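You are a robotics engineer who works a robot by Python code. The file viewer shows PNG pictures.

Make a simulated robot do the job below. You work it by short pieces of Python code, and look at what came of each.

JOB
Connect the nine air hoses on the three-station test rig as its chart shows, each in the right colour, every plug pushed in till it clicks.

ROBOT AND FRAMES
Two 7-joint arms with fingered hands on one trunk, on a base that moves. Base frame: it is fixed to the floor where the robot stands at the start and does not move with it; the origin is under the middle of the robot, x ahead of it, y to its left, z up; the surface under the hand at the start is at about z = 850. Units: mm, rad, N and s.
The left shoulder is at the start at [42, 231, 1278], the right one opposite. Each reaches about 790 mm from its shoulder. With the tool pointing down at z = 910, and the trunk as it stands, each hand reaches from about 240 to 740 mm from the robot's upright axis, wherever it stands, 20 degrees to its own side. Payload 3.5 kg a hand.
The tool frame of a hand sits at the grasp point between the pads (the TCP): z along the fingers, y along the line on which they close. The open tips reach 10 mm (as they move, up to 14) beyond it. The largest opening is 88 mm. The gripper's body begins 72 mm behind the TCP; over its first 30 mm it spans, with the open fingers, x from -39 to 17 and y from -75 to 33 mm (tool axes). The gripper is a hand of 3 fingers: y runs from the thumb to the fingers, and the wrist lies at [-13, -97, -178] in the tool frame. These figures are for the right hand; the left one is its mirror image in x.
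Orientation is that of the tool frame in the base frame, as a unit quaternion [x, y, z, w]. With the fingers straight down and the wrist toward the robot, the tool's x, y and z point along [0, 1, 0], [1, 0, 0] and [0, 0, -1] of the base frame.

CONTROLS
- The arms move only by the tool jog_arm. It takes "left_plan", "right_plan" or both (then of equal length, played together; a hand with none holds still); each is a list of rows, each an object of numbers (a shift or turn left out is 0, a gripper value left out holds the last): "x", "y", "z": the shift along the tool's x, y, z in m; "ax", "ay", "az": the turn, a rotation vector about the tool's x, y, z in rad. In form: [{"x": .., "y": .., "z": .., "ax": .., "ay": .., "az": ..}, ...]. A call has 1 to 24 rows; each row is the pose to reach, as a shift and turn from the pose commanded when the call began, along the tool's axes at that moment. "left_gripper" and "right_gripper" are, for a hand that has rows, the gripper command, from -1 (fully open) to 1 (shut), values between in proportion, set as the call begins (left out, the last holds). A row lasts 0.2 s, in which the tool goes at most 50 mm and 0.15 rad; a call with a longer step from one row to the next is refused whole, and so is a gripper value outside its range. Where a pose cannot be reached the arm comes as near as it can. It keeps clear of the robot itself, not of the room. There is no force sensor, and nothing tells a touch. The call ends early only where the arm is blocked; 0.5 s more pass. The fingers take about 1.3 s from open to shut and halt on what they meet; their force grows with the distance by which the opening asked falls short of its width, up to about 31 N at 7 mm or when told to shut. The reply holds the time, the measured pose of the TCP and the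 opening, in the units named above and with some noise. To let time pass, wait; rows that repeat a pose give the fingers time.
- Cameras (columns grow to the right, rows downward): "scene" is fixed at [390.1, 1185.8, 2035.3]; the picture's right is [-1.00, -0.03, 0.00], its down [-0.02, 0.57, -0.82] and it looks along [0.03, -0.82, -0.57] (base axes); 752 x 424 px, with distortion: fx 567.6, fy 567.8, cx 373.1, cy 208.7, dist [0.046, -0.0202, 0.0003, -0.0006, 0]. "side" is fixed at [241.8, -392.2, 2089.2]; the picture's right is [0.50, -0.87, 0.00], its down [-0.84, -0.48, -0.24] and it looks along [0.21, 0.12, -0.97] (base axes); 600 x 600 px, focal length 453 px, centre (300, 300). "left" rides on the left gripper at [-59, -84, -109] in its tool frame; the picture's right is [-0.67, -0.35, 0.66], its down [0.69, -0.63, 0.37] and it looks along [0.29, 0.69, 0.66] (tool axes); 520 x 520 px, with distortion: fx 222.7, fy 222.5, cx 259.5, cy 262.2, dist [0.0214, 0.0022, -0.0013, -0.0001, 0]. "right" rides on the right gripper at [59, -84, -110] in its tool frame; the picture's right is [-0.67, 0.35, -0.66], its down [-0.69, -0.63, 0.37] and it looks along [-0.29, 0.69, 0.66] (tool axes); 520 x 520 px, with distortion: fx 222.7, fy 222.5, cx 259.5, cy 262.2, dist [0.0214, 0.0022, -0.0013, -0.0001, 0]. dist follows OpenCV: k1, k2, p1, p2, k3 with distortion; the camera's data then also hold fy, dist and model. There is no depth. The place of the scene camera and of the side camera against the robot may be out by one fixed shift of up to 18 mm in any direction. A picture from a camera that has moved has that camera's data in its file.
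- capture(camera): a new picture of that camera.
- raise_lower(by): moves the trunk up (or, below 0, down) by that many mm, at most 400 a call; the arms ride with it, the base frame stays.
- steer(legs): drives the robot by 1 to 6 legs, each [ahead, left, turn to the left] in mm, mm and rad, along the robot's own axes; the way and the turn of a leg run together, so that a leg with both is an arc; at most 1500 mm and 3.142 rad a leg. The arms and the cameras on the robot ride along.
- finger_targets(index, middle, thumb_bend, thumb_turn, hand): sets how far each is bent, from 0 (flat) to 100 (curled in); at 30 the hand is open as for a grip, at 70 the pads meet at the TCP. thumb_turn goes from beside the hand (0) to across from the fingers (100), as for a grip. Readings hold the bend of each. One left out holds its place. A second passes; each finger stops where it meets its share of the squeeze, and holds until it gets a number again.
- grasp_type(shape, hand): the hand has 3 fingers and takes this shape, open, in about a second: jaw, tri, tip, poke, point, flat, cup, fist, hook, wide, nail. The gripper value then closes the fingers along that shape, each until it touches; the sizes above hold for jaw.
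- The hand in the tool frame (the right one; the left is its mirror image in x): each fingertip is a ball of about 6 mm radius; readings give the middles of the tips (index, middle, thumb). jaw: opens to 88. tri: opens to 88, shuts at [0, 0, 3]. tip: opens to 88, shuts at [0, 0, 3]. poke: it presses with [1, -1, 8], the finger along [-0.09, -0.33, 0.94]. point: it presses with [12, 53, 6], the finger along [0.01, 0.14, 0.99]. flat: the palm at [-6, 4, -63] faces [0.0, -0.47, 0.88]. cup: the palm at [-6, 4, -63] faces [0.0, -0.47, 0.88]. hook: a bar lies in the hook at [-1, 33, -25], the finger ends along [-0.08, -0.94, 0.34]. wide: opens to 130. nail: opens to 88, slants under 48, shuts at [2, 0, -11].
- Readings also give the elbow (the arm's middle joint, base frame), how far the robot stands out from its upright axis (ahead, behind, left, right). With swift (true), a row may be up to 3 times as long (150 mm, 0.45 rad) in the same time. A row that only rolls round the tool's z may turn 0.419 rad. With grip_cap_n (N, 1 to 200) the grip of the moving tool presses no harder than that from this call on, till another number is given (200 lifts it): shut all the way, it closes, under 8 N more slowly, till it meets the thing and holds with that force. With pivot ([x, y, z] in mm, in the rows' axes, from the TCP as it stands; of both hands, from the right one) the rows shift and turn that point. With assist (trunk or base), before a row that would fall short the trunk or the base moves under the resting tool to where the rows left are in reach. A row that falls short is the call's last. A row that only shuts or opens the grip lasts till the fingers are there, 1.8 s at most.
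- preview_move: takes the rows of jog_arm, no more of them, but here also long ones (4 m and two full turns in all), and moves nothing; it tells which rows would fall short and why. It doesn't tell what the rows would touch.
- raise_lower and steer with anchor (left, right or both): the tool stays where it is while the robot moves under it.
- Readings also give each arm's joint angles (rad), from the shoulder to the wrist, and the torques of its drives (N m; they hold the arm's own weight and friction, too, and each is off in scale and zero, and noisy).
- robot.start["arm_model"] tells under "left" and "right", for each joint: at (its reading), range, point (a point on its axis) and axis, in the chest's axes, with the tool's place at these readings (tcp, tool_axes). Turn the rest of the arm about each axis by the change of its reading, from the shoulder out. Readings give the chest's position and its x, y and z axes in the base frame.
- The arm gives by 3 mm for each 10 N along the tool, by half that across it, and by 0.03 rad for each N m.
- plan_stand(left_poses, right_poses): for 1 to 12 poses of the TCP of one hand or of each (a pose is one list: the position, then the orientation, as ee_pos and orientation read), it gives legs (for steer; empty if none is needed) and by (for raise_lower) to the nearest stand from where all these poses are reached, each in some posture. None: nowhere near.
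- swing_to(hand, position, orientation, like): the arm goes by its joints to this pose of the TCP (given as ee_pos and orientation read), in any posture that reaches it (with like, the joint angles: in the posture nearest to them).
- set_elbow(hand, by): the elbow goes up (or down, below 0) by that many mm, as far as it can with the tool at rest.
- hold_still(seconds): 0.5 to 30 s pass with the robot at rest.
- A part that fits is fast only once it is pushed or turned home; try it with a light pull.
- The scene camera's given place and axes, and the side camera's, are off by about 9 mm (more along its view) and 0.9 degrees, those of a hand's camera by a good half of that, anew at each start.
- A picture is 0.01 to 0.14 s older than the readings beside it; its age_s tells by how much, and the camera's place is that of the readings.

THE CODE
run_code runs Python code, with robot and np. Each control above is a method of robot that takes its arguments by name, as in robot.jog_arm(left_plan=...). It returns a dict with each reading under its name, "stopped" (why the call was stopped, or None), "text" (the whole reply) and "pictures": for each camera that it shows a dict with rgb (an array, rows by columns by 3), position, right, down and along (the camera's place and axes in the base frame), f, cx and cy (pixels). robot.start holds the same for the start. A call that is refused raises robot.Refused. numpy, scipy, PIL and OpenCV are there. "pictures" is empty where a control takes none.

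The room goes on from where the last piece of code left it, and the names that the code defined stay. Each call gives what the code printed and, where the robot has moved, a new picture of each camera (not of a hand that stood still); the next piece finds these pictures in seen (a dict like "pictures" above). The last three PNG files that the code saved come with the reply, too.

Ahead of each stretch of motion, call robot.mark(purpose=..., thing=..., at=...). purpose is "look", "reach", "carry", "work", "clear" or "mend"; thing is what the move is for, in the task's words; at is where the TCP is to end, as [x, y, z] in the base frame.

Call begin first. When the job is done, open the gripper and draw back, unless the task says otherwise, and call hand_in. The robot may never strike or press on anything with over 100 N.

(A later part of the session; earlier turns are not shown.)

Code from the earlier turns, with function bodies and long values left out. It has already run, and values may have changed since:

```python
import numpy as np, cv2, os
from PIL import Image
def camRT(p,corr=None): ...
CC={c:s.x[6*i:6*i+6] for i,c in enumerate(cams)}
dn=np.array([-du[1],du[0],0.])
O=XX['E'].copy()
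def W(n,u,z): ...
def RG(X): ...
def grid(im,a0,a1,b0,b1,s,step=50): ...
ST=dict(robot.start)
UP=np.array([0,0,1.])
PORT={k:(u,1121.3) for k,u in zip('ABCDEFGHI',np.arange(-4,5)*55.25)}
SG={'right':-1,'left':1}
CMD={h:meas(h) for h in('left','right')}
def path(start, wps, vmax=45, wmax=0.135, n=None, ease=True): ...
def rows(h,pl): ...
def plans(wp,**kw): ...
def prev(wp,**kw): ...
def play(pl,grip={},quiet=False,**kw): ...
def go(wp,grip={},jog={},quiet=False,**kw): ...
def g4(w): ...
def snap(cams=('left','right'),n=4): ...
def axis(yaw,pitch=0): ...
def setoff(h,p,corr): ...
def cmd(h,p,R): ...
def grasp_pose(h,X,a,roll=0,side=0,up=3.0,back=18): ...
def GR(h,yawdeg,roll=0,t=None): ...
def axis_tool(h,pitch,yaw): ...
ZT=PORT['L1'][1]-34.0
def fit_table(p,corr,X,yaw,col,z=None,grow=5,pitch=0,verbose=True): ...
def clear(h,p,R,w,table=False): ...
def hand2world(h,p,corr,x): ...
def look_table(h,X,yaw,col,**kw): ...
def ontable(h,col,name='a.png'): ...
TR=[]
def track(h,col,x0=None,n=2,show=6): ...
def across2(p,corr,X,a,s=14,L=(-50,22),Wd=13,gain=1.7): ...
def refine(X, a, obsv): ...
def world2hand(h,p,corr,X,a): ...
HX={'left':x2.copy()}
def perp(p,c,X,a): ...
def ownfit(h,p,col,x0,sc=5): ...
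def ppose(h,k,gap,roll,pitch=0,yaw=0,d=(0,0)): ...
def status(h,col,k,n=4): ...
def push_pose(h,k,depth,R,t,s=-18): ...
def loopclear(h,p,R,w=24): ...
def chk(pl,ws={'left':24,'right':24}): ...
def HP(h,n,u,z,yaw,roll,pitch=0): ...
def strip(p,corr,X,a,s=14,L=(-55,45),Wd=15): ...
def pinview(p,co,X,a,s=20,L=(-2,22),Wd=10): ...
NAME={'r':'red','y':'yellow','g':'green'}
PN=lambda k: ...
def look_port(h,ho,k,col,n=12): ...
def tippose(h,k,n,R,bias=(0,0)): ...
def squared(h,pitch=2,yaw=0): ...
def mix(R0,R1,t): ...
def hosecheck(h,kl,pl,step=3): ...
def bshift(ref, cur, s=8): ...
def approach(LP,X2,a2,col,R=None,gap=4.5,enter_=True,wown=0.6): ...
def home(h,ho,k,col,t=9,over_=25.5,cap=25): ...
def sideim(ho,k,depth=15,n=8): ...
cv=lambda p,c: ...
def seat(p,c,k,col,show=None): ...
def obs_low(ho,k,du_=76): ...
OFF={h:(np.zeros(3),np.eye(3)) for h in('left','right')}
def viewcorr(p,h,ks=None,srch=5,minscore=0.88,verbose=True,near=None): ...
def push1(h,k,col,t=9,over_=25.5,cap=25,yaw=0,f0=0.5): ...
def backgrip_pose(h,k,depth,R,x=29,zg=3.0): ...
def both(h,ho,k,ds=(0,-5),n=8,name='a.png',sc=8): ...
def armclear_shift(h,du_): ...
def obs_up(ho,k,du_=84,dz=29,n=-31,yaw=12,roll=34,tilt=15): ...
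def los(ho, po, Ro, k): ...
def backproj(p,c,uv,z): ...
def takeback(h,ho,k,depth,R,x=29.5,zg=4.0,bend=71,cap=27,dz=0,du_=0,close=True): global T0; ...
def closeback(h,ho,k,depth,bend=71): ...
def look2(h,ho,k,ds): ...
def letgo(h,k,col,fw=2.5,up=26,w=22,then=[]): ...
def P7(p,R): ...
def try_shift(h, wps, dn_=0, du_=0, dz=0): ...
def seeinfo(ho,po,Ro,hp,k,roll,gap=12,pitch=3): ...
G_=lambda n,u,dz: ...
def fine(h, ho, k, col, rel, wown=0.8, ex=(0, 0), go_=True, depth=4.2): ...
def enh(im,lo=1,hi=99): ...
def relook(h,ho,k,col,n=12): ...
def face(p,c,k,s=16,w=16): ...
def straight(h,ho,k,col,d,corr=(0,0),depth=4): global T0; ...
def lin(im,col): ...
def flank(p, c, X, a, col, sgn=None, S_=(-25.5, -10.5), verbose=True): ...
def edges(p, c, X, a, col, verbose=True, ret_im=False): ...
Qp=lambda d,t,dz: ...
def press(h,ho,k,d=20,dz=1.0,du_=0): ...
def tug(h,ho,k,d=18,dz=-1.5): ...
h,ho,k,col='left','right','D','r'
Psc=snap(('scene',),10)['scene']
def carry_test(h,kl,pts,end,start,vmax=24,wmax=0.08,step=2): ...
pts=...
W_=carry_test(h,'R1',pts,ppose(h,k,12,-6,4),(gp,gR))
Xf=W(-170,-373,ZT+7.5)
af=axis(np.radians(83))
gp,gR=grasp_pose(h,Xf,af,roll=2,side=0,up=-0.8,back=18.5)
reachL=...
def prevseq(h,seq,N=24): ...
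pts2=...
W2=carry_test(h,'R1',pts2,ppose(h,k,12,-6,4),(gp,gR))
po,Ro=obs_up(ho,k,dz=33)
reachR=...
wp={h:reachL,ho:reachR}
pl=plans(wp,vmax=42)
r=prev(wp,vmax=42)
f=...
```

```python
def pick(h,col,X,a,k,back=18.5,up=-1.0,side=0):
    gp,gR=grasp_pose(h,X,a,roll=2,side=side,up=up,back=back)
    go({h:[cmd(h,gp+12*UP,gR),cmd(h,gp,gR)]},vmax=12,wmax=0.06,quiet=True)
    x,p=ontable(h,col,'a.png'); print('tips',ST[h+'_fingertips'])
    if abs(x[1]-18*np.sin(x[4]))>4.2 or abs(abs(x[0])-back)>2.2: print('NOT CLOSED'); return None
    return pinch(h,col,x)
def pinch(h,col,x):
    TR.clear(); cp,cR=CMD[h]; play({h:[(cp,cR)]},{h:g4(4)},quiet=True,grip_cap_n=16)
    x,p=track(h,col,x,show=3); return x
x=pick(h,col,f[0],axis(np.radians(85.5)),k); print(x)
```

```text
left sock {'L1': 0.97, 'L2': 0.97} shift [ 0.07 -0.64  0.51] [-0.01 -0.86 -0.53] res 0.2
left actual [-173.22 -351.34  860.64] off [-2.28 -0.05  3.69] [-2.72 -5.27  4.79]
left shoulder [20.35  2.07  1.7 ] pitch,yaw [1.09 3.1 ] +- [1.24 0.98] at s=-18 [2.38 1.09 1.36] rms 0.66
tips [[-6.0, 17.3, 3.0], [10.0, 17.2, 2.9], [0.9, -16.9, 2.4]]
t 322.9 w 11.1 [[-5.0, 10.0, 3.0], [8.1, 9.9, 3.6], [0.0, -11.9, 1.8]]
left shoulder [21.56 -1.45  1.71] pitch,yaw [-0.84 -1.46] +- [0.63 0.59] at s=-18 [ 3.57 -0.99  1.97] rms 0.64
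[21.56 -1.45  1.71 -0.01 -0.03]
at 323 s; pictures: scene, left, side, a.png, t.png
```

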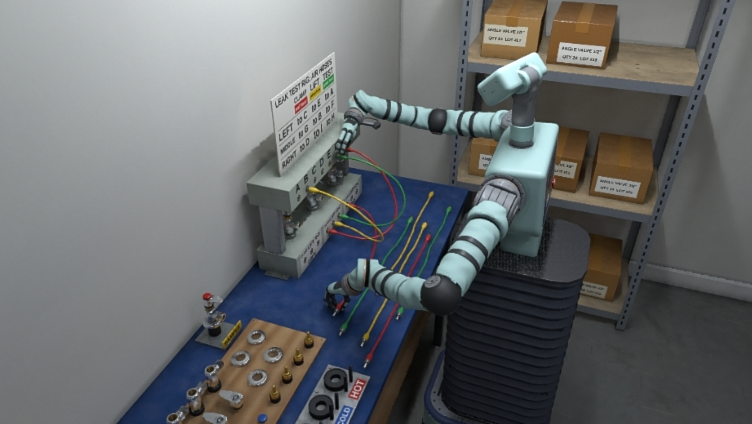

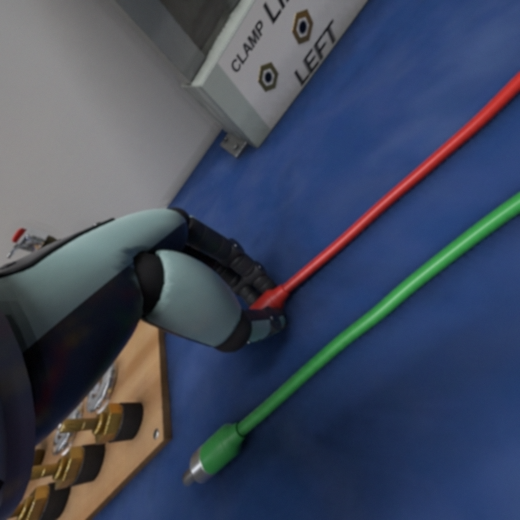

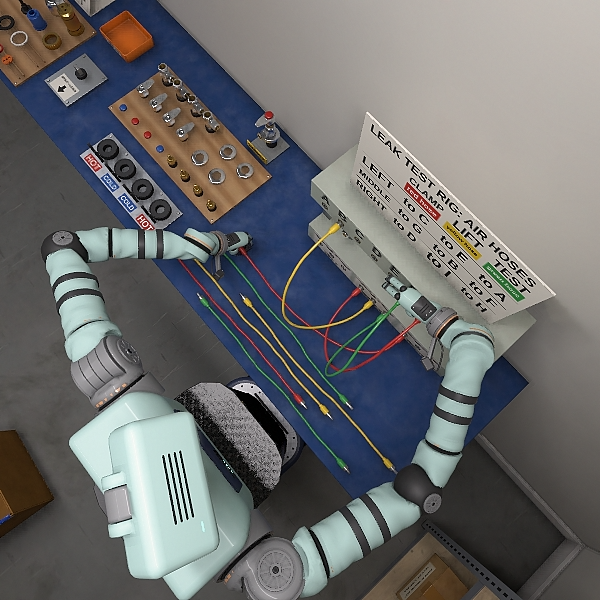

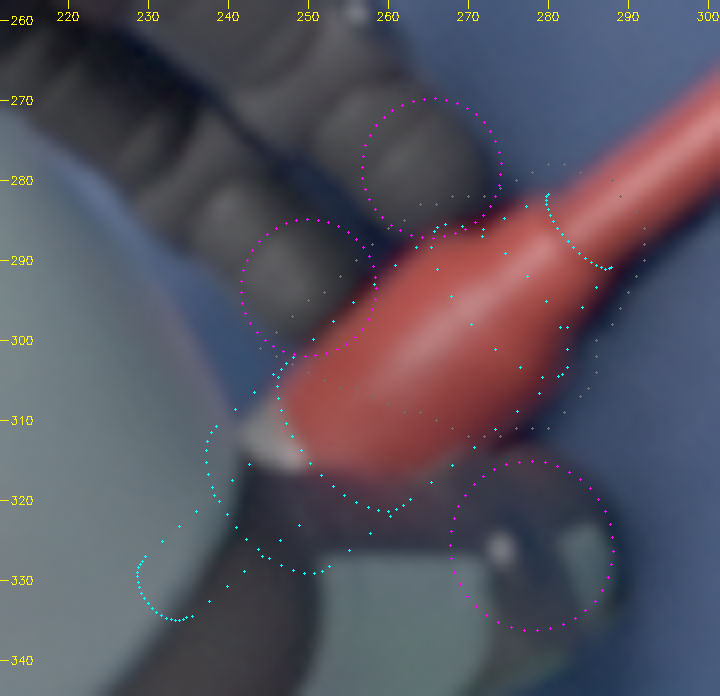

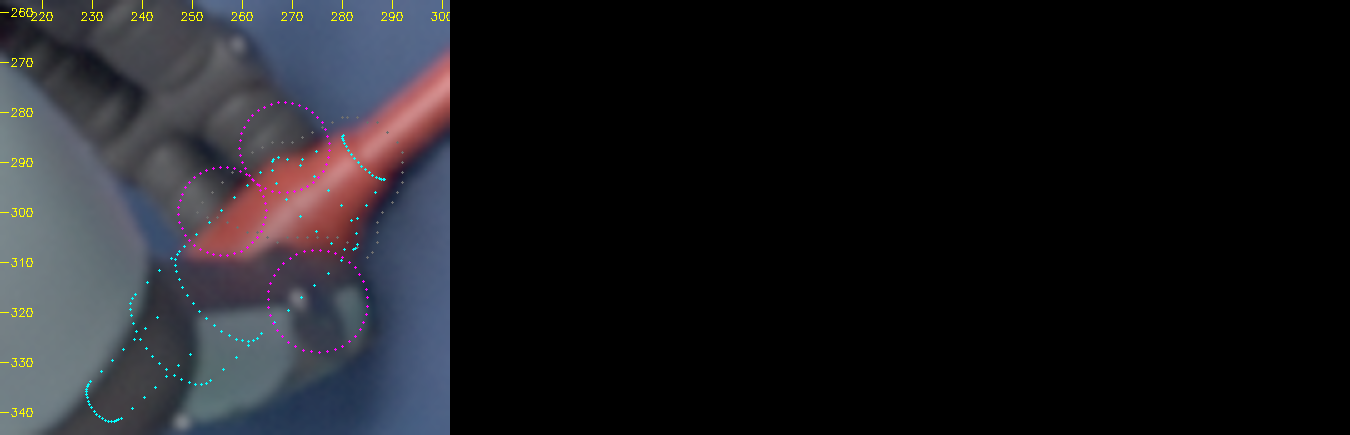

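```python
HX[h]=np.array([21.8,-1.6,1.2,-0.03,-0.035]); OFF[h]=(np.zeros(3),np.eye(3))
pts2=[(-178,-360,885,80,2,3),(-192,-310,990,67,2,16),(-189,-235,1100,47,-2,24),(-164,-135,1166,27,-5,24),(-100,-70,1155,10,-6,14),(-50,-57,1126,3,-6,6)]
W_=[HP(h,*p_) for p_ in pts2]+[ppose(h,k,12,-6,4)]
wp={h:W_}; pl=plans(wp,vmax=26,wmax=0.09); chk(pl,{'left':9,'right':24}); r=prev(wp,vmax=26,wmax=0.09)
if 'every row' in r['text']:
    robot.mark(purpose='carry',thing='red hose plug to port '+PN(k),at=[float(v) for v in W_[-1][0]])
    play(pl)
    LP=look_port(h,ho,k,col,n=14); print(ST[h+'_fingertips'],ST['clock']); edges(LP['S'][h],LP['c'],LP['X'],LP['a'],col)
```

```text
left least clearance ((29.4, 'beam', 'p'), 23) of 24
hand gap 25.1
left loops ((50, 'M2B', 'f'), 11)
24 every row is in reach
left fingertips at the last pose, as now bent (base frame): [[555.0, -371.0, 1119.0], [568.0, -376.0, 1120.0], [567.0, -353.0, 1123.0]]
left nuz [ -50.2  -53.9 1122.6] err [-1.4  0.1  1. ] rot(mrad) [-5.  0.  4.] w 10.4 q [1.452, 0.661, -0.775, 1.189, 2.293, -1.876, -0.192] elbow [-264. -293. 1213.]
right nuz [ -32.1   30.2 1156.9] err [-1.1  1.2  1.5] rot(mrad) [-5.  1. -6.] w 24.4 q [1.29, 0.576, -0.625, 1.134, 2.48, -1.354, -0.833] elbow [-274.  344. 1164.]
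clock 328.7 chest [-610.1   26.2 1210.9]
left sock {'C': 0.96, 'L1': 0.97, 'L2': 0.92, 'L3': 0.97} shift [0.17 0.12 0.88] [ 0.12  1.76 -0.99] res 0.6
right sock {'D': 0.94, 'L3': 0.96} shift [1.19 0.04 0.52] [0.03 2.32 1.27] res 0.4
left actual [ -49.23  -54.4  1123.69] off [-0.4  -0.43  2.07] [-1.21  0.58  3.98]
tip [ -12.4   -55.58 1124.53] port [ -55.  1122.4] axis [-0.2  4. ]
left shoulder [22.15 -1.45 -1.9 ] pitch,yaw [-9.79 -2.01] +- [0.44 0.17] at s=-18 [ 4.42 -0.82  1.16] rms 0.75
own-perp change at tip 3.23 e [-0.03  0.86  0.51] cross e [ 0.07  0.3  -0.95]
[[-4.2, 9.8, 2.7], [9.5, 9.4, 3.4], [0.0, -11.9, 1.8]] 328.7
relief mid [-0.91 -0.83 -0.69 -0.52 -0.36] half [3.6 3.8 4.1 4.4 4.6] flank [-0.49 -0.47 -0.43 -0.31 -0.22 -0.19 -0.17 -0.16 -0.15 -0.14 -0.07  0.06  0.22  0.38  0.49] w [1.  1.  1.  1.  1.  1.  1.  1.  1.  1.  1.  1.  1.  0.9 0.6]
  flank only: slope 3.3 tip 1.76 | all: slope 2.4 at -20 -0.21 tip 1.26 (toward fingers)
at 329 s; pictures: scene, left, side, a.png
```

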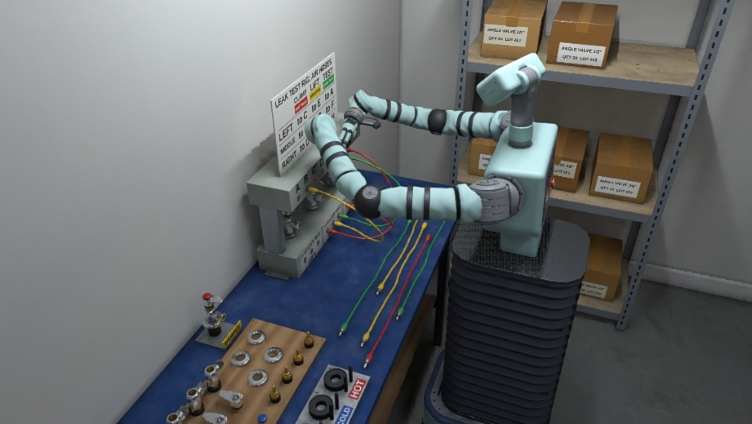

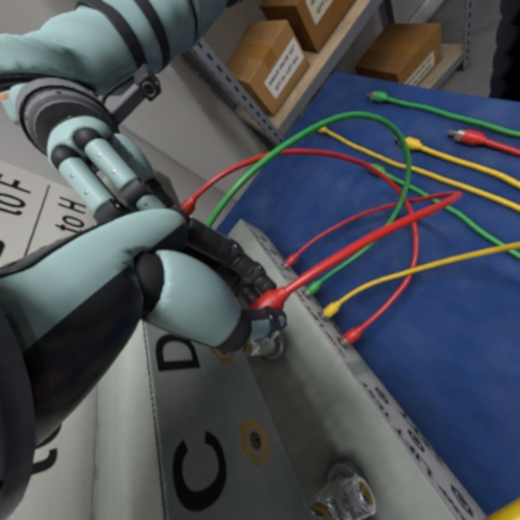

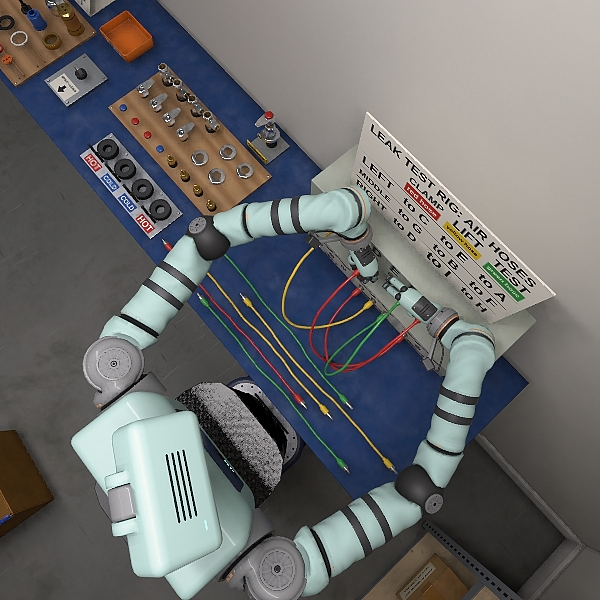

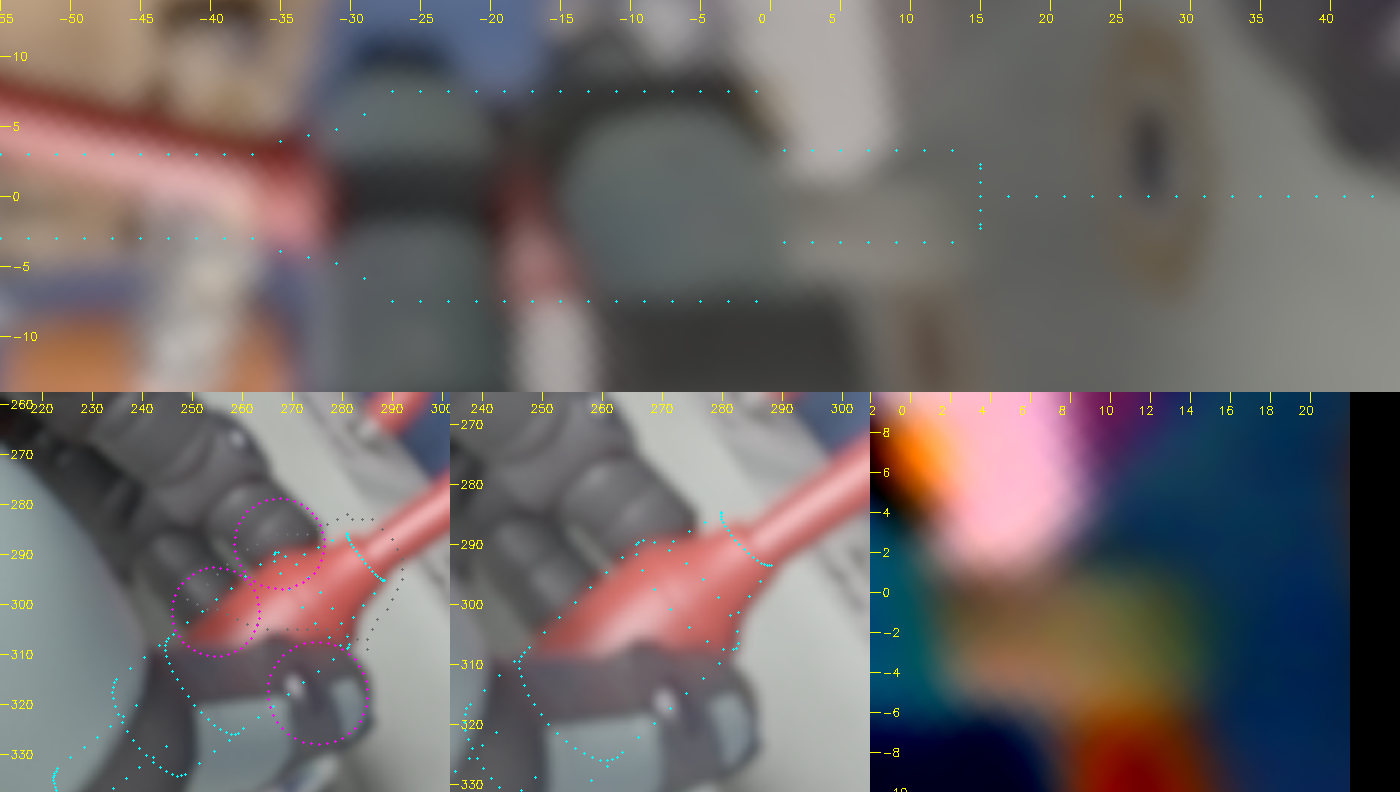

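```python
def comb2(LP,lst,hexB,col):
    h,ho,k,S,c,co,Xw,aw=[LP[n] for n in('h','ho','k','S','c','co','X','a')]
    e=perp(S[ho],co,Xw,aw); tc=camRT(S[ho],co)[1]; P=W(0,*PORT[k]); w=np.cross(e,aw); lam=((Xw-tc)@w)/((P-tc)@w); Bp=(tc+lam*(P-tc)-Xw)@e
    print('socket predicted',Bp.round(2),'seen',hexB); lst=[(s,B-(hexB-Bp)) for s,B in lst]
    ds=(LP['xo'][:3]-18*axis_tool(h,*LP['xo'][3:])-HX[h][:3]+18*axis_tool(h,*HX[h][3:]))@axis_tool(h,*HX[h][3:])*0.8
    k_,ef=edges(S[h],c,Xw+ds*aw,aw,col,verbose=False); eo=perp(S[h],c,Xw,aw); sg=np.sign(ef@eo)
    lo=[(s,sg*np.polyval(k_,s-ds)) for s in(-30,-10,10)]
    X2,a2=refine(Xw,aw,[(S[ho],co,lst),(S[h],c,lo)]); X2=X2+ds*a2; HX[h]=world2hand(h,S[h],c,X2,a2)
    edges(S[h],c,X2,a2,col); print('HX',HX[h][:3].round(2),np.degrees(HX[h][3:]).round(1),'tip',RG(X2+15*a2).round(2),'axis',np.degrees(RG(O+a2)[1:]).round(1)); return X2,a2
def relook(h,ho,k,col,n=12):
    global RL
    S=snap(('left','right'),n); c,_=viewcorr(S[h],h,near=k,verbose=False); co,oo=viewcorr(S[ho],ho,near=k,verbose=False); setoff(h,S[h],c)
    xo,im=ownfit(h,S[h],col,HX[h]); at=axis_tool(h,*HX[h][3:]); HX[h][:3]+=at*0.7*((xo[:3]-18*axis_tool(h,*xo[3:])-HX[h][:3]+18*at)@at)
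    Xw,aw=hand2world(h,S[h],c,HX[h]); Xo,ao=hand2world(h,S[h],c,xo); ec=perp(S[ho],co,Xw,aw); T=Xw+15*aw; P0=W(RG(T)[0],*PORT[k])
    k_,ef,ie=edges(S[h],c,Xw,aw,col,ret_im=True); own=(T-P0)@ef+np.polyval(k_,15)
    print('model tip',RG(T).round(2),'axis',np.degrees(RG(O+aw)[1:]).round(1),'model cross',((T-P0)@ec).round(2),'toward fingers: edges',own.round(2),'colour fit',((Xo+15*ao-P0)@ef).round(2),'e_f',RG(O+ef).round(2),'e_cross',RG(O+ec).round(2),list(oo))
    A=across2(S[ho],co,Xw,aw,s=12,L=(-50,30),Wd=14); B=grid(enh(strip(S[ho],co,Xw,aw,16,(2,26),12.5)),2,26,12.5,-12.5,16,2); B2=pinview(S[ho],co,Xw,aw,s=16,L=(2,26),Wd=12.5)
    H=B.shape[0]; pad=lambda A:np.pad(A,((0,max(0,H-A.shape[0])),(0,0),(0,0)))[:H]
    Image.fromarray(np.hstack([pad(A),B,B2[:H]])).save('b.png'); Image.fromarray(ie).save('a.png'); RL=dict(own=own,ef=ef,ec=ec,aw=aw,gap=-RG(T)[0],cross=(T-P0)@ec,fit=(Xo+15*ao-P0)@ef,S=S,c=c,co=co)
def near(h,ho,k,col,X2,a2,R,gap=3.5):
    n0=RG(X2+15*a2)[0]; print(clear(h,*tippose(h,k,10,R),9)[:3])
    robot.mark(purpose='work',thing=NAME[col]+' hose plug into port '+PN(k),at=[float(v) for v in tippose(h,k,15,R)[0]])
    go({h:[cmd(h,*tippose(h,k,d,R)) for d in(0.55*n0-0.45*gap,-gap)]},vmax=5,wmax=0.04,quiet=True); relook(h,ho,k,col)
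def offs(rel,own=None):
    d=np.linalg.solve(np.array([RL['ef'],RL['ec'],dn]),[RL['own'] if own is None else own,rel,0]); return RG(O+d)[1:]
X2,a2=comb2(LP,[(-34,0.3),(-16,-1.3),(5,-2.4),(11,-2.7)],2.7,col)
near(h,ho,k,col,X2,a2,squared(h,3.5,0))
```

```text
socket predicted 3.0 seen 2.7
relief mid [-0.01  0.04  0.15  0.25  0.34] half [3.7 3.9 4.2 4.5 4.8] flank [-0.07 -0.11 -0.09 -0.01  0.01 -0.01 -0.05 -0.08 -0.12 -0.15 -0.09  0.02  0.13  0.24  0.3 ] w [1.  1.  1.  1.  1.  1.  1.  1.  1.  1.  1.  1.  1.  0.7 0.5]
  flank only: slope 0.7 tip 0.37 | all: slope -0.3 at -20 -0.0 tip -0.17 (toward fingers)
HX [22.22 -2.02 -0.61] [-5.9 -1.7] tip [ -12.15  -55.62 1127.46] axis [0.5 8.1]
[(3.8, 'beam', 'f'), (18.4, 'chart', 'w'), (65.7, 'valve0', 'f')]
left actual [ -39.7   -53.77 1121.78] off [ 0.65 -0.71  2.15] [1.52 0.16 2.31]
left shoulder [22.26 -1.8  -1.3 ] pitch,yaw [-7.48 -1.71] +- [0.46 0.17] at s=-18 [ 4.42 -1.26  1.04] rms 0.75
relief mid [-0.06 -0.01  0.09  0.19  0.3 ] half [3.8 3.9 4.2 4.5 4.9] flank [-0.14 -0.22 -0.2  -0.07 -0.   -0.01 -0.02 -0.04 -0.06 -0.04  0.    0.09  0.2   0.35  0.45] w [1.  1.  1.  1.  1.  1.  1.  1.  1.  1.  1.  1.  1.  1.  0.9]
  flank only: slope 2.0 tip 1.16 | all: slope 0.4 at -20 0.03 tip 0.29 (toward fingers)
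model tip [  -2.37  -55.22 1122.51] axis [0.1 3.5] model cross -0.13 toward fingers: edges 0.45 colour fit 0.68 e_f [-0.03  0.87  0.49] e_cross [ 0.06  0.3  -0.95] ['L3']
at 330 s; pictures: scene, left, side, b.png, a.png
```

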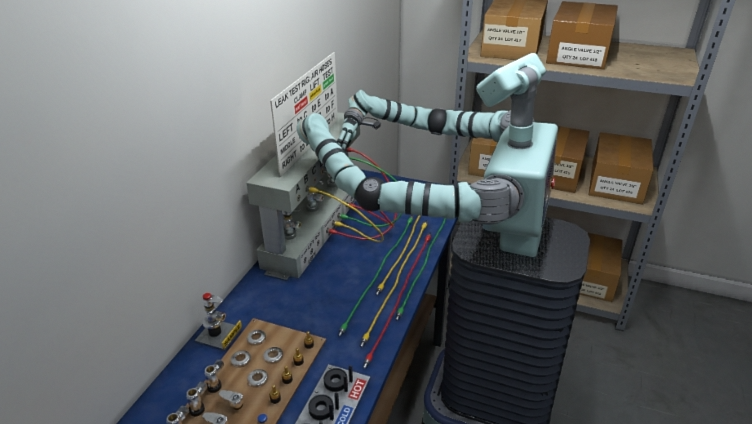

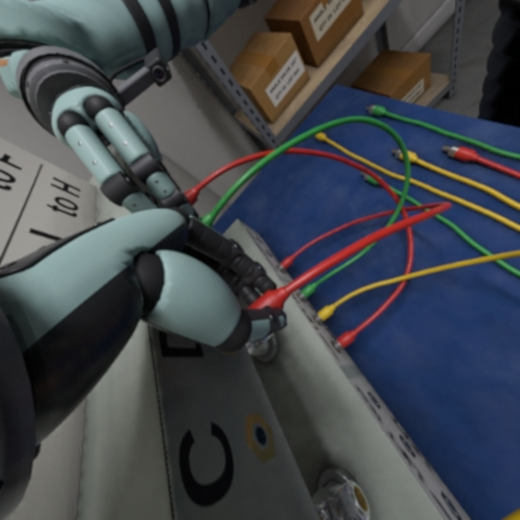

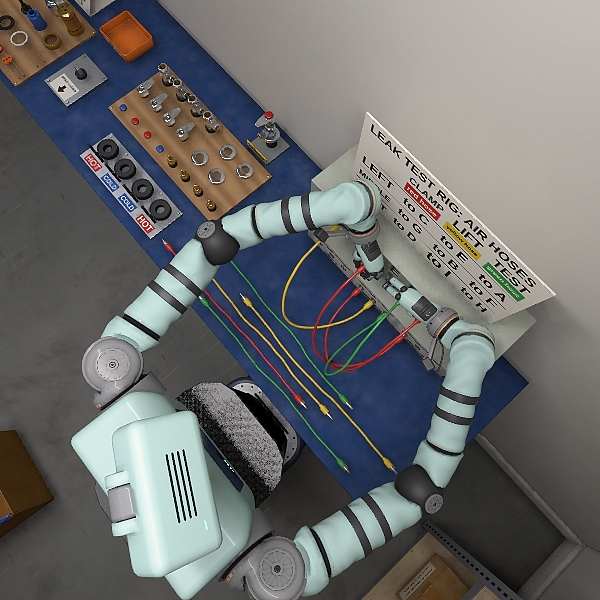

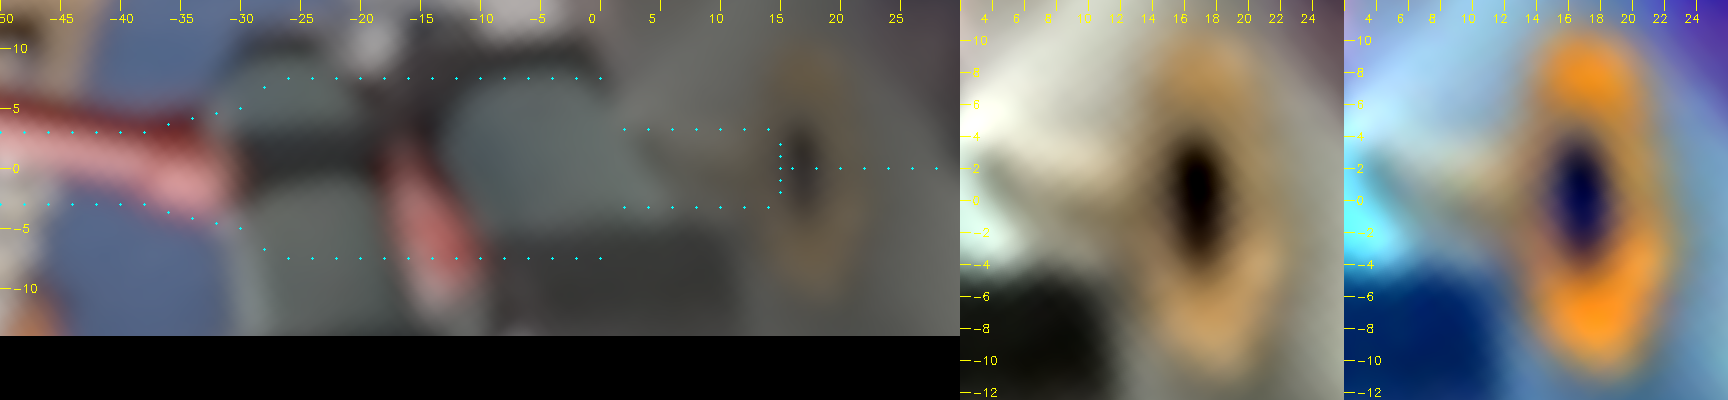

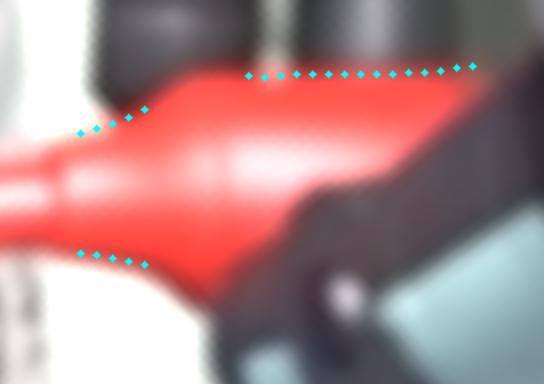

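```python
o=offs(-0.4,0.25); print(o)
x,p,c=straight(h,ho,k,col,RL['gap']+4.2,-o*0.8)
```

```text
[0.04 0.43]
left shoulder [21.75 -1.88 -2.26] pitch,yaw [-9.16 -1.7 ] +- [0.45 0.17] at s=-18 [ 3.98 -1.35  0.6 ] rms 0.76
hand pushes (n,u,z) [ 0.17 -0.49  0.43] res [-0.18 -0.03  0.17  0.13 -0.02 -0.    0.03]
TCP [ -33.5  -53.2 1120.8] lag [-0.3  0.6 -0.7] depth 3.6 tip [ -54.4 1124.1] w 10.4 [[-4.2, 9.8, 2.7], [9.5, 9.4, 3.4], [0.0, -11.9, 1.8]]
at 331 s; pictures: scene, left, side, t.png, a.png
```

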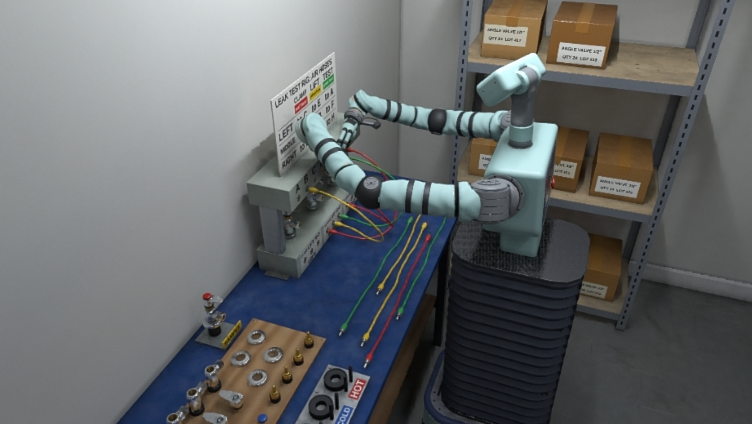

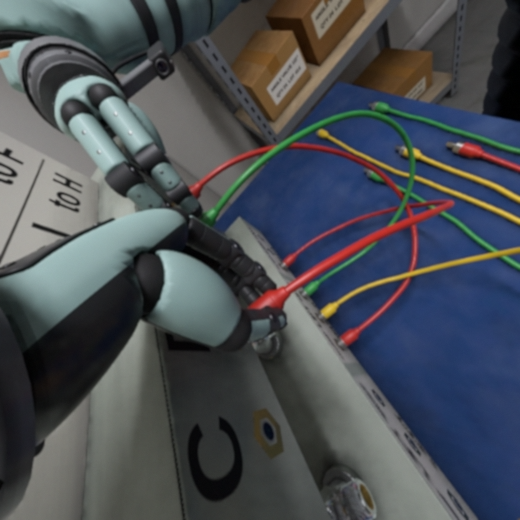

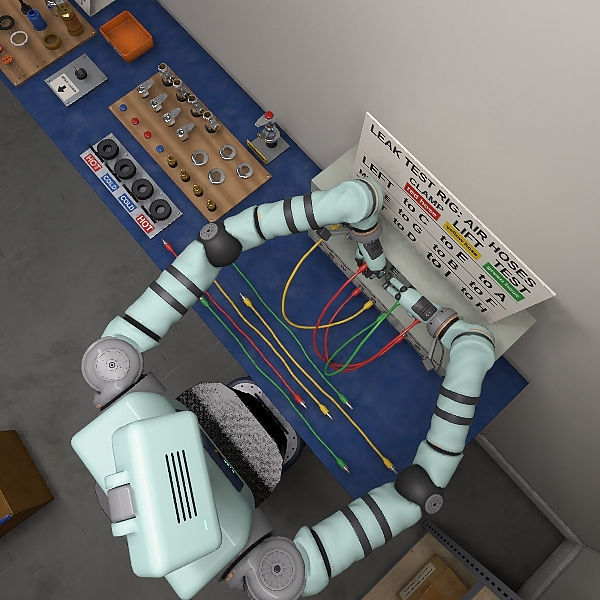

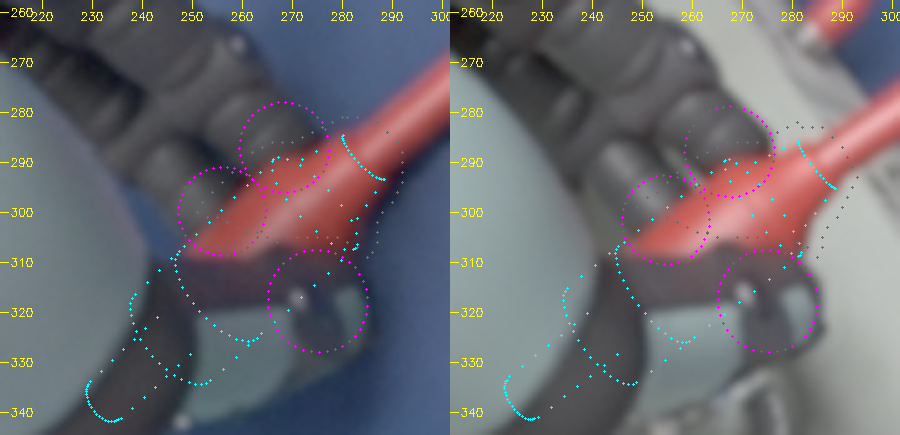

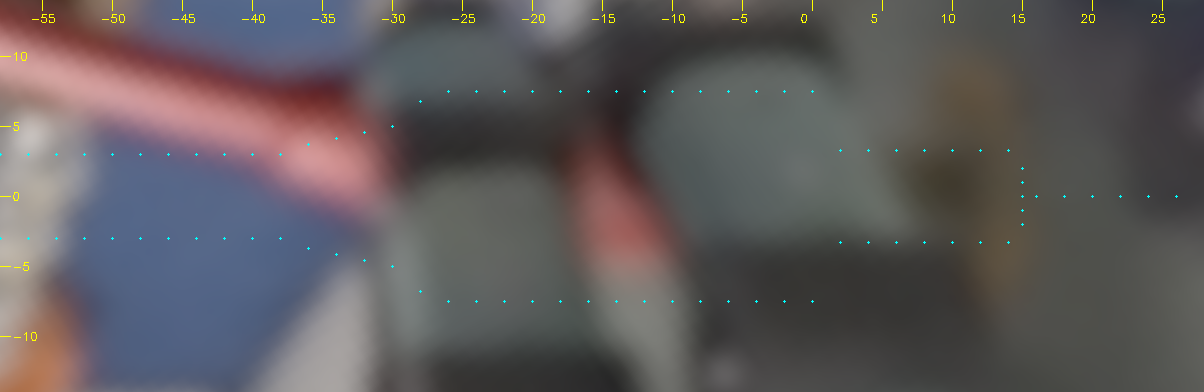

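```python
def slide(h,ho,k,col,t=5,dz=(-1.0,-0.3,0),d=12):
    R=OFF[h][1]@CMD[h][1]; Qp=lambda d,t,dz:(lambda w:cmd(h,w[0]+dz*UP,w[1]))(push_pose(h,k,d,R,t))
    print(clear(h,*push_pose(h,k,11,R,t),9)[:3], RG(O+Qp(6,0.4*t,dz[0])[0]-CMD[h][0]).round(1))
    go({h:[Qp(6,0.4*t,dz[0]),Qp(8.5,0.8*t,dz[1]),Qp(d,t,dz[2])]},vmax=3.5,wmax=0.035,quiet=True)
    a_=(OFF[h][1]@CMD[h][1]).T@dn; q18=HX[h][:3]-18*axis_tool(h,*HX[h][3:]); HX[h]=np.r_[q18+18*a_,np.arctan2(a_[2],SG[h]*a_[0]),np.arcsin(a_[1])]
    x,p,c=status(h,col,k); X,a=hand2world(h,p,c,x); return RG(X-27*a)[0]+42
d_=slide(h,ho,k,col,t=6)
if d_>7.5: takeback(h,ho,k,min(d_+0.3,9.8),GR(h,0,-6,10),dz=-1.5)
```

```text
[(9.2, 'beam', 'f'), (36.1, 'chart', 'w'), (65.8, 'valve0', 'f')] [1.7 0.3 1.1]
left shoulder [21.24 -1.43  2.28] pitch,yaw [ 1.71 -1.19] +- [0.35 0.17] at s=-18 [ 3.25 -1.05  1.74] rms 0.76
hand pushes (n,u,z) [ 7.86 -1.35  2.  ] res [ 0.12 -1.39  0.67 -0.2  -0.05 -0.15 -0.08]
TCP [ -27.1  -53.6 1122.7] lag [-1.6 -0.1 -0.6] depth 9.3 tip [ -54.6 1122.1] w 10.1 [[-5.1, 10.0, 2.9], [9.5, 9.7, 2.7], [0.0, -11.9, 1.8]]
shift [-10.   -1.3  -0.4] turn 6.6 [(9.7, 'beam', 'f'), (57.1, 'chart', 'w'), (63.5, 'valve0', 'f')]
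open at [ -35.7  -54.4 1121.8] wanted [ -35.5  -54.8 1122.9]
hand pushes (n,u,z) [ 2.57  1.91 -0.91] res [-0.47  0.56  0.05 -0.07  0.05  0.07 -0.08]
[[-5.0, 10.2, 4.8], [9.4, 15.1, 3.1], [-0.1, -7.2, 2.6]] [64.0, 61.0, 70.0, 100.0] 334.8
TCP [ -36.6  -55.9 1122.7] lag [-1.1 -1.1 -0.2] pinch [ -38.4  -54.8 1118.4] port [ -55.  1122.4]
at 335 s; pictures: scene, left, side, t.png, b.png, a.png
```

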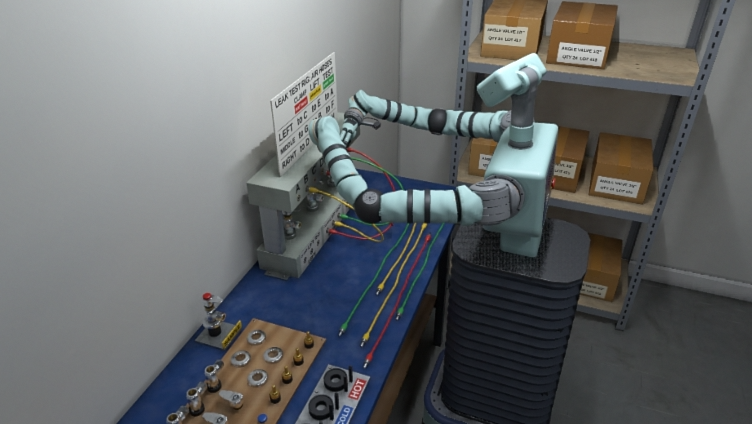

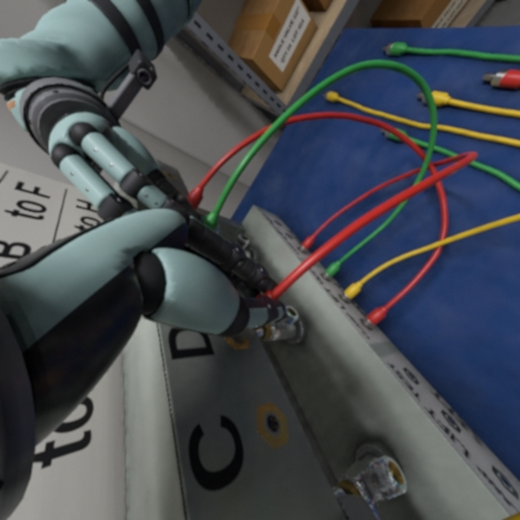

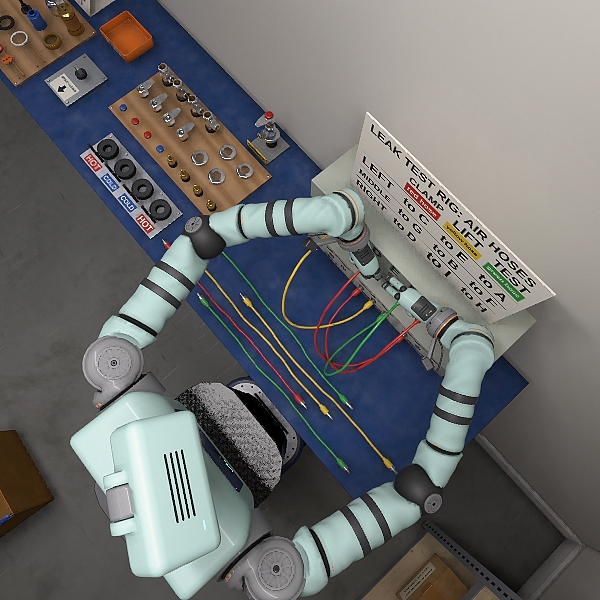

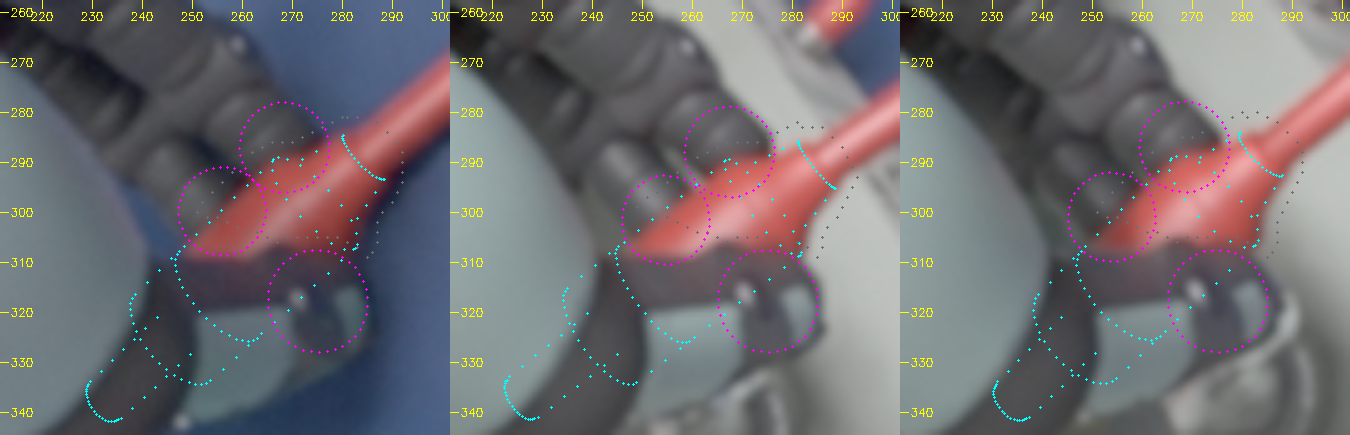

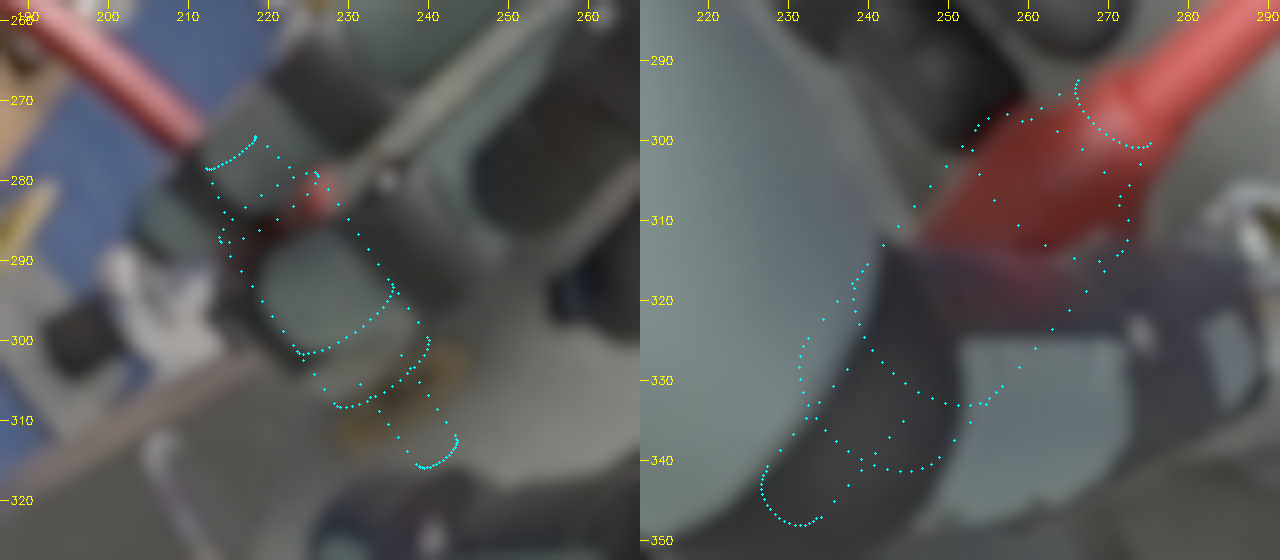

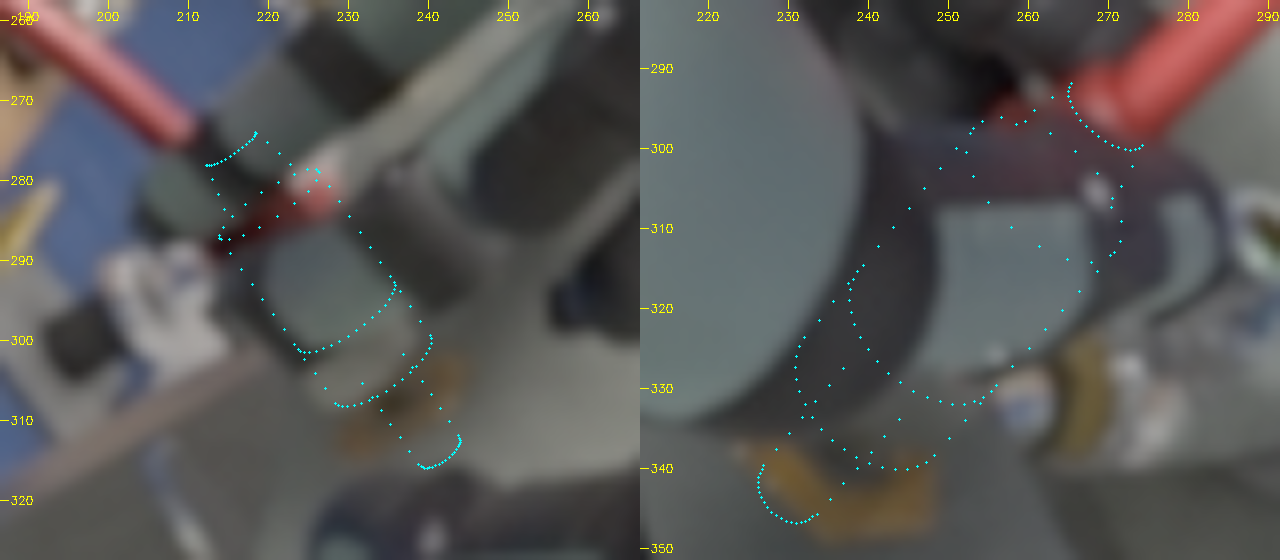

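```python
S,C=press(h,ho,k,20,2.4)
```

```text
hand pushes (n,u,z) [29.82  1.29  1.23] res [-0.12 -1.74  0.86  1.03 -0.17 -0.23 -0.27]
[[-5.8, 8.3, 5.0], [9.4, 15.1, 3.1], [3.7, -11.4, 1.7]] [65.0, 61.0, 65.0, 100.0] 336.7
TCP [ -23.4  -53.9 1126.3] lag [-7.9  0.9  1.1] pinch [ -23.9  -55.8 1123. ] port [ -55.  1122.4]
at 337 s; pictures: scene, right, left, side, a.png
```

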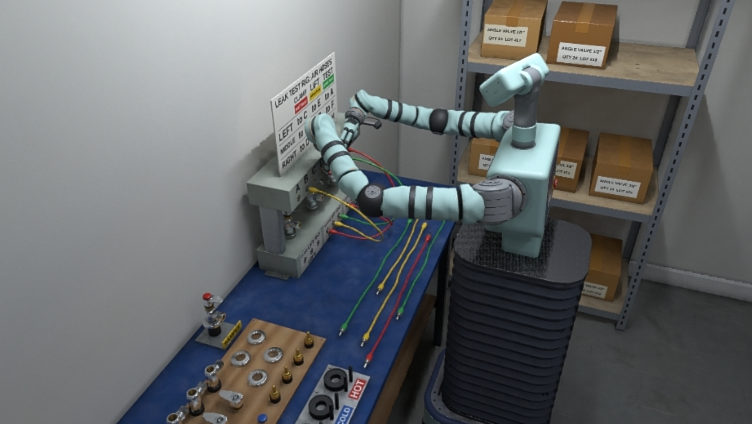

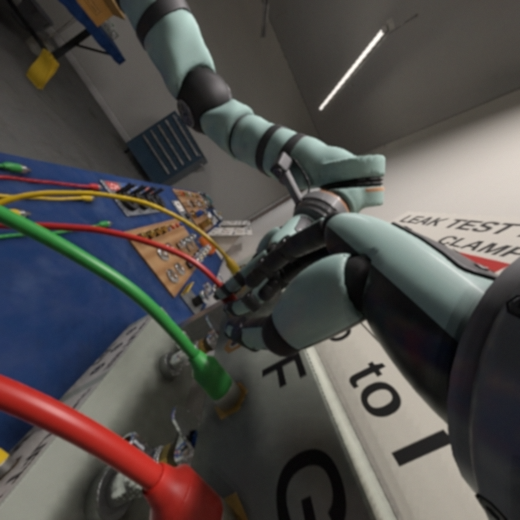

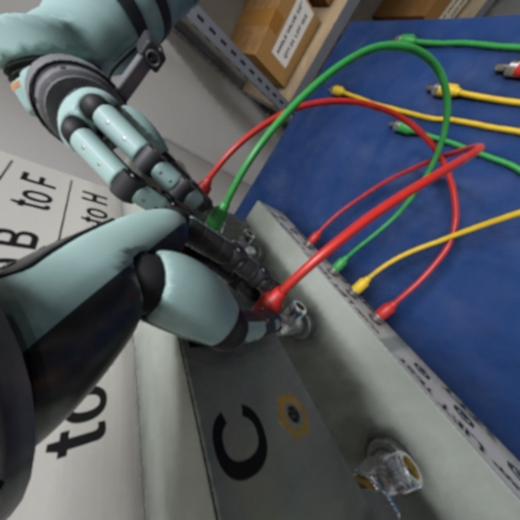

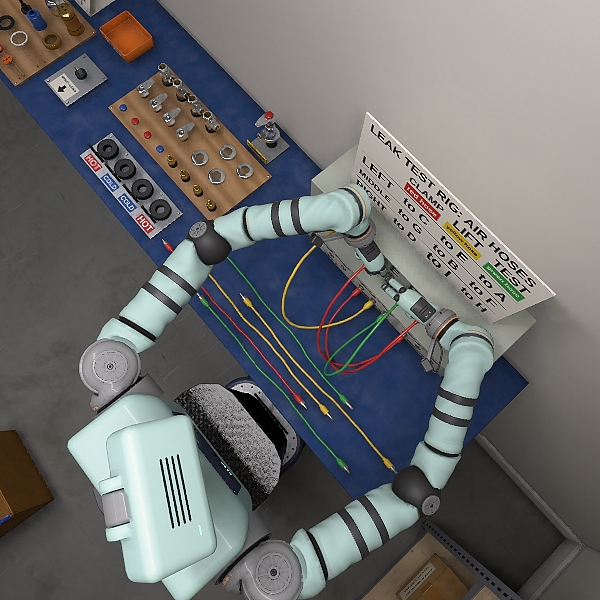

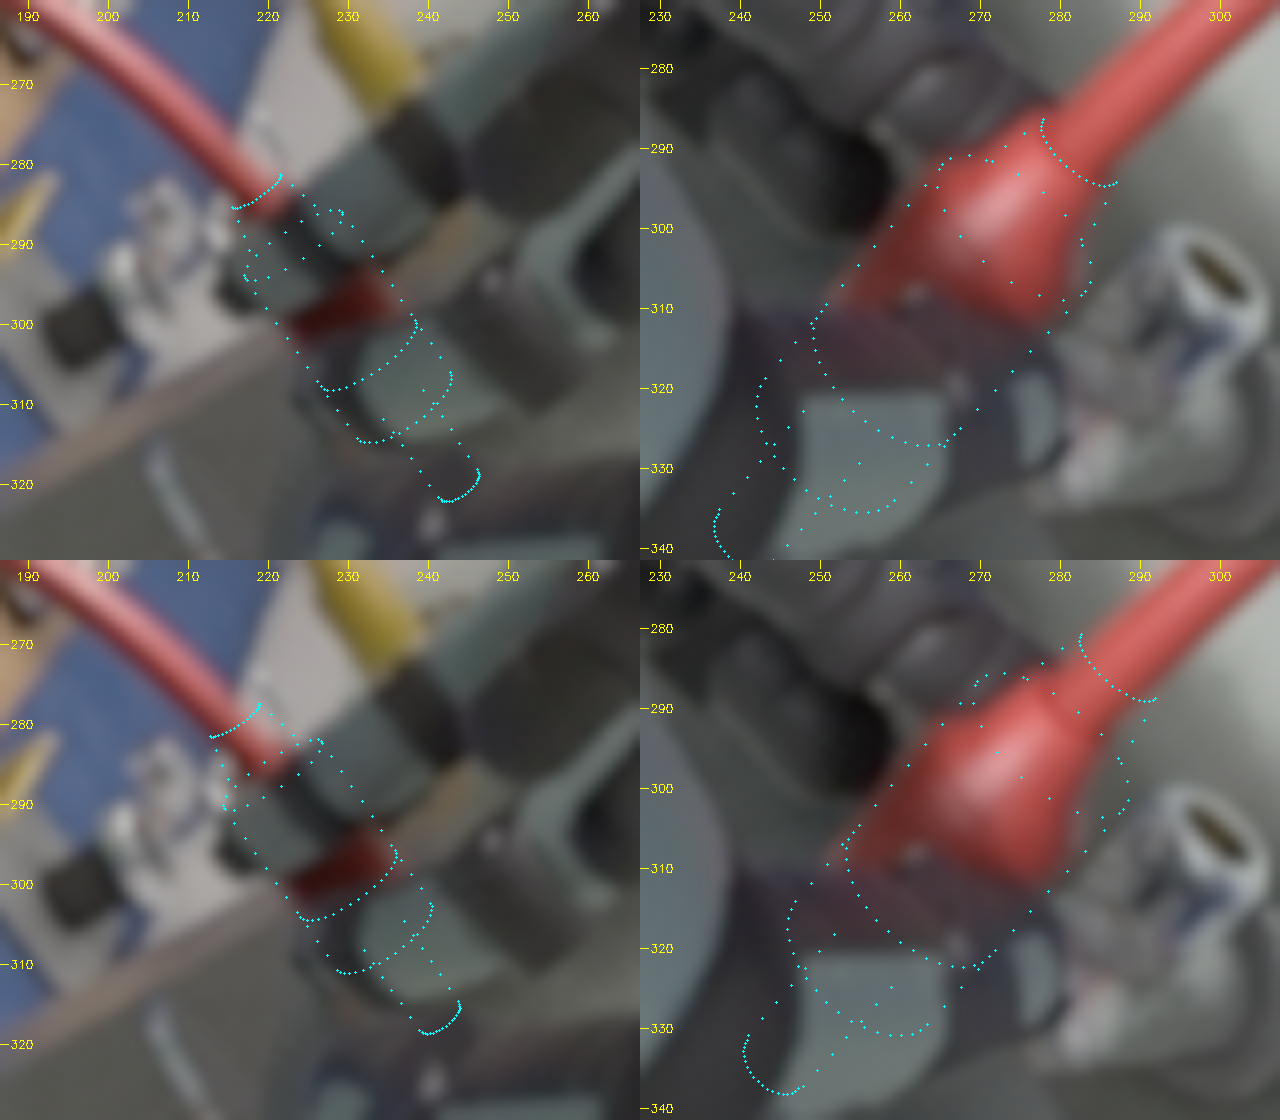

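```python
S,C=tug(h,ho,k,15.5,dz=-1.0)
```

```text
hand pushes (n,u,z) [-14.38  -1.14   5.07] res [-0.78  1.18 -0.02 -0.17  0.07  0.15  0.04]
[[-5.7, 4.4, 2.5], [9.9, 11.2, 3.3], [6.1, -10.2, 2.0]] [70.0, 66.0, 66.0, 100.0] 338.0
TCP [ -27.8  -56.1 1120.5] lag [ 3.2 -1.3 -3.8] pinch [ -27.2  -59.3 1118.6] port [ -55.  1122.4]
at 338 s; pictures: scene, right, left, side, a.png
```

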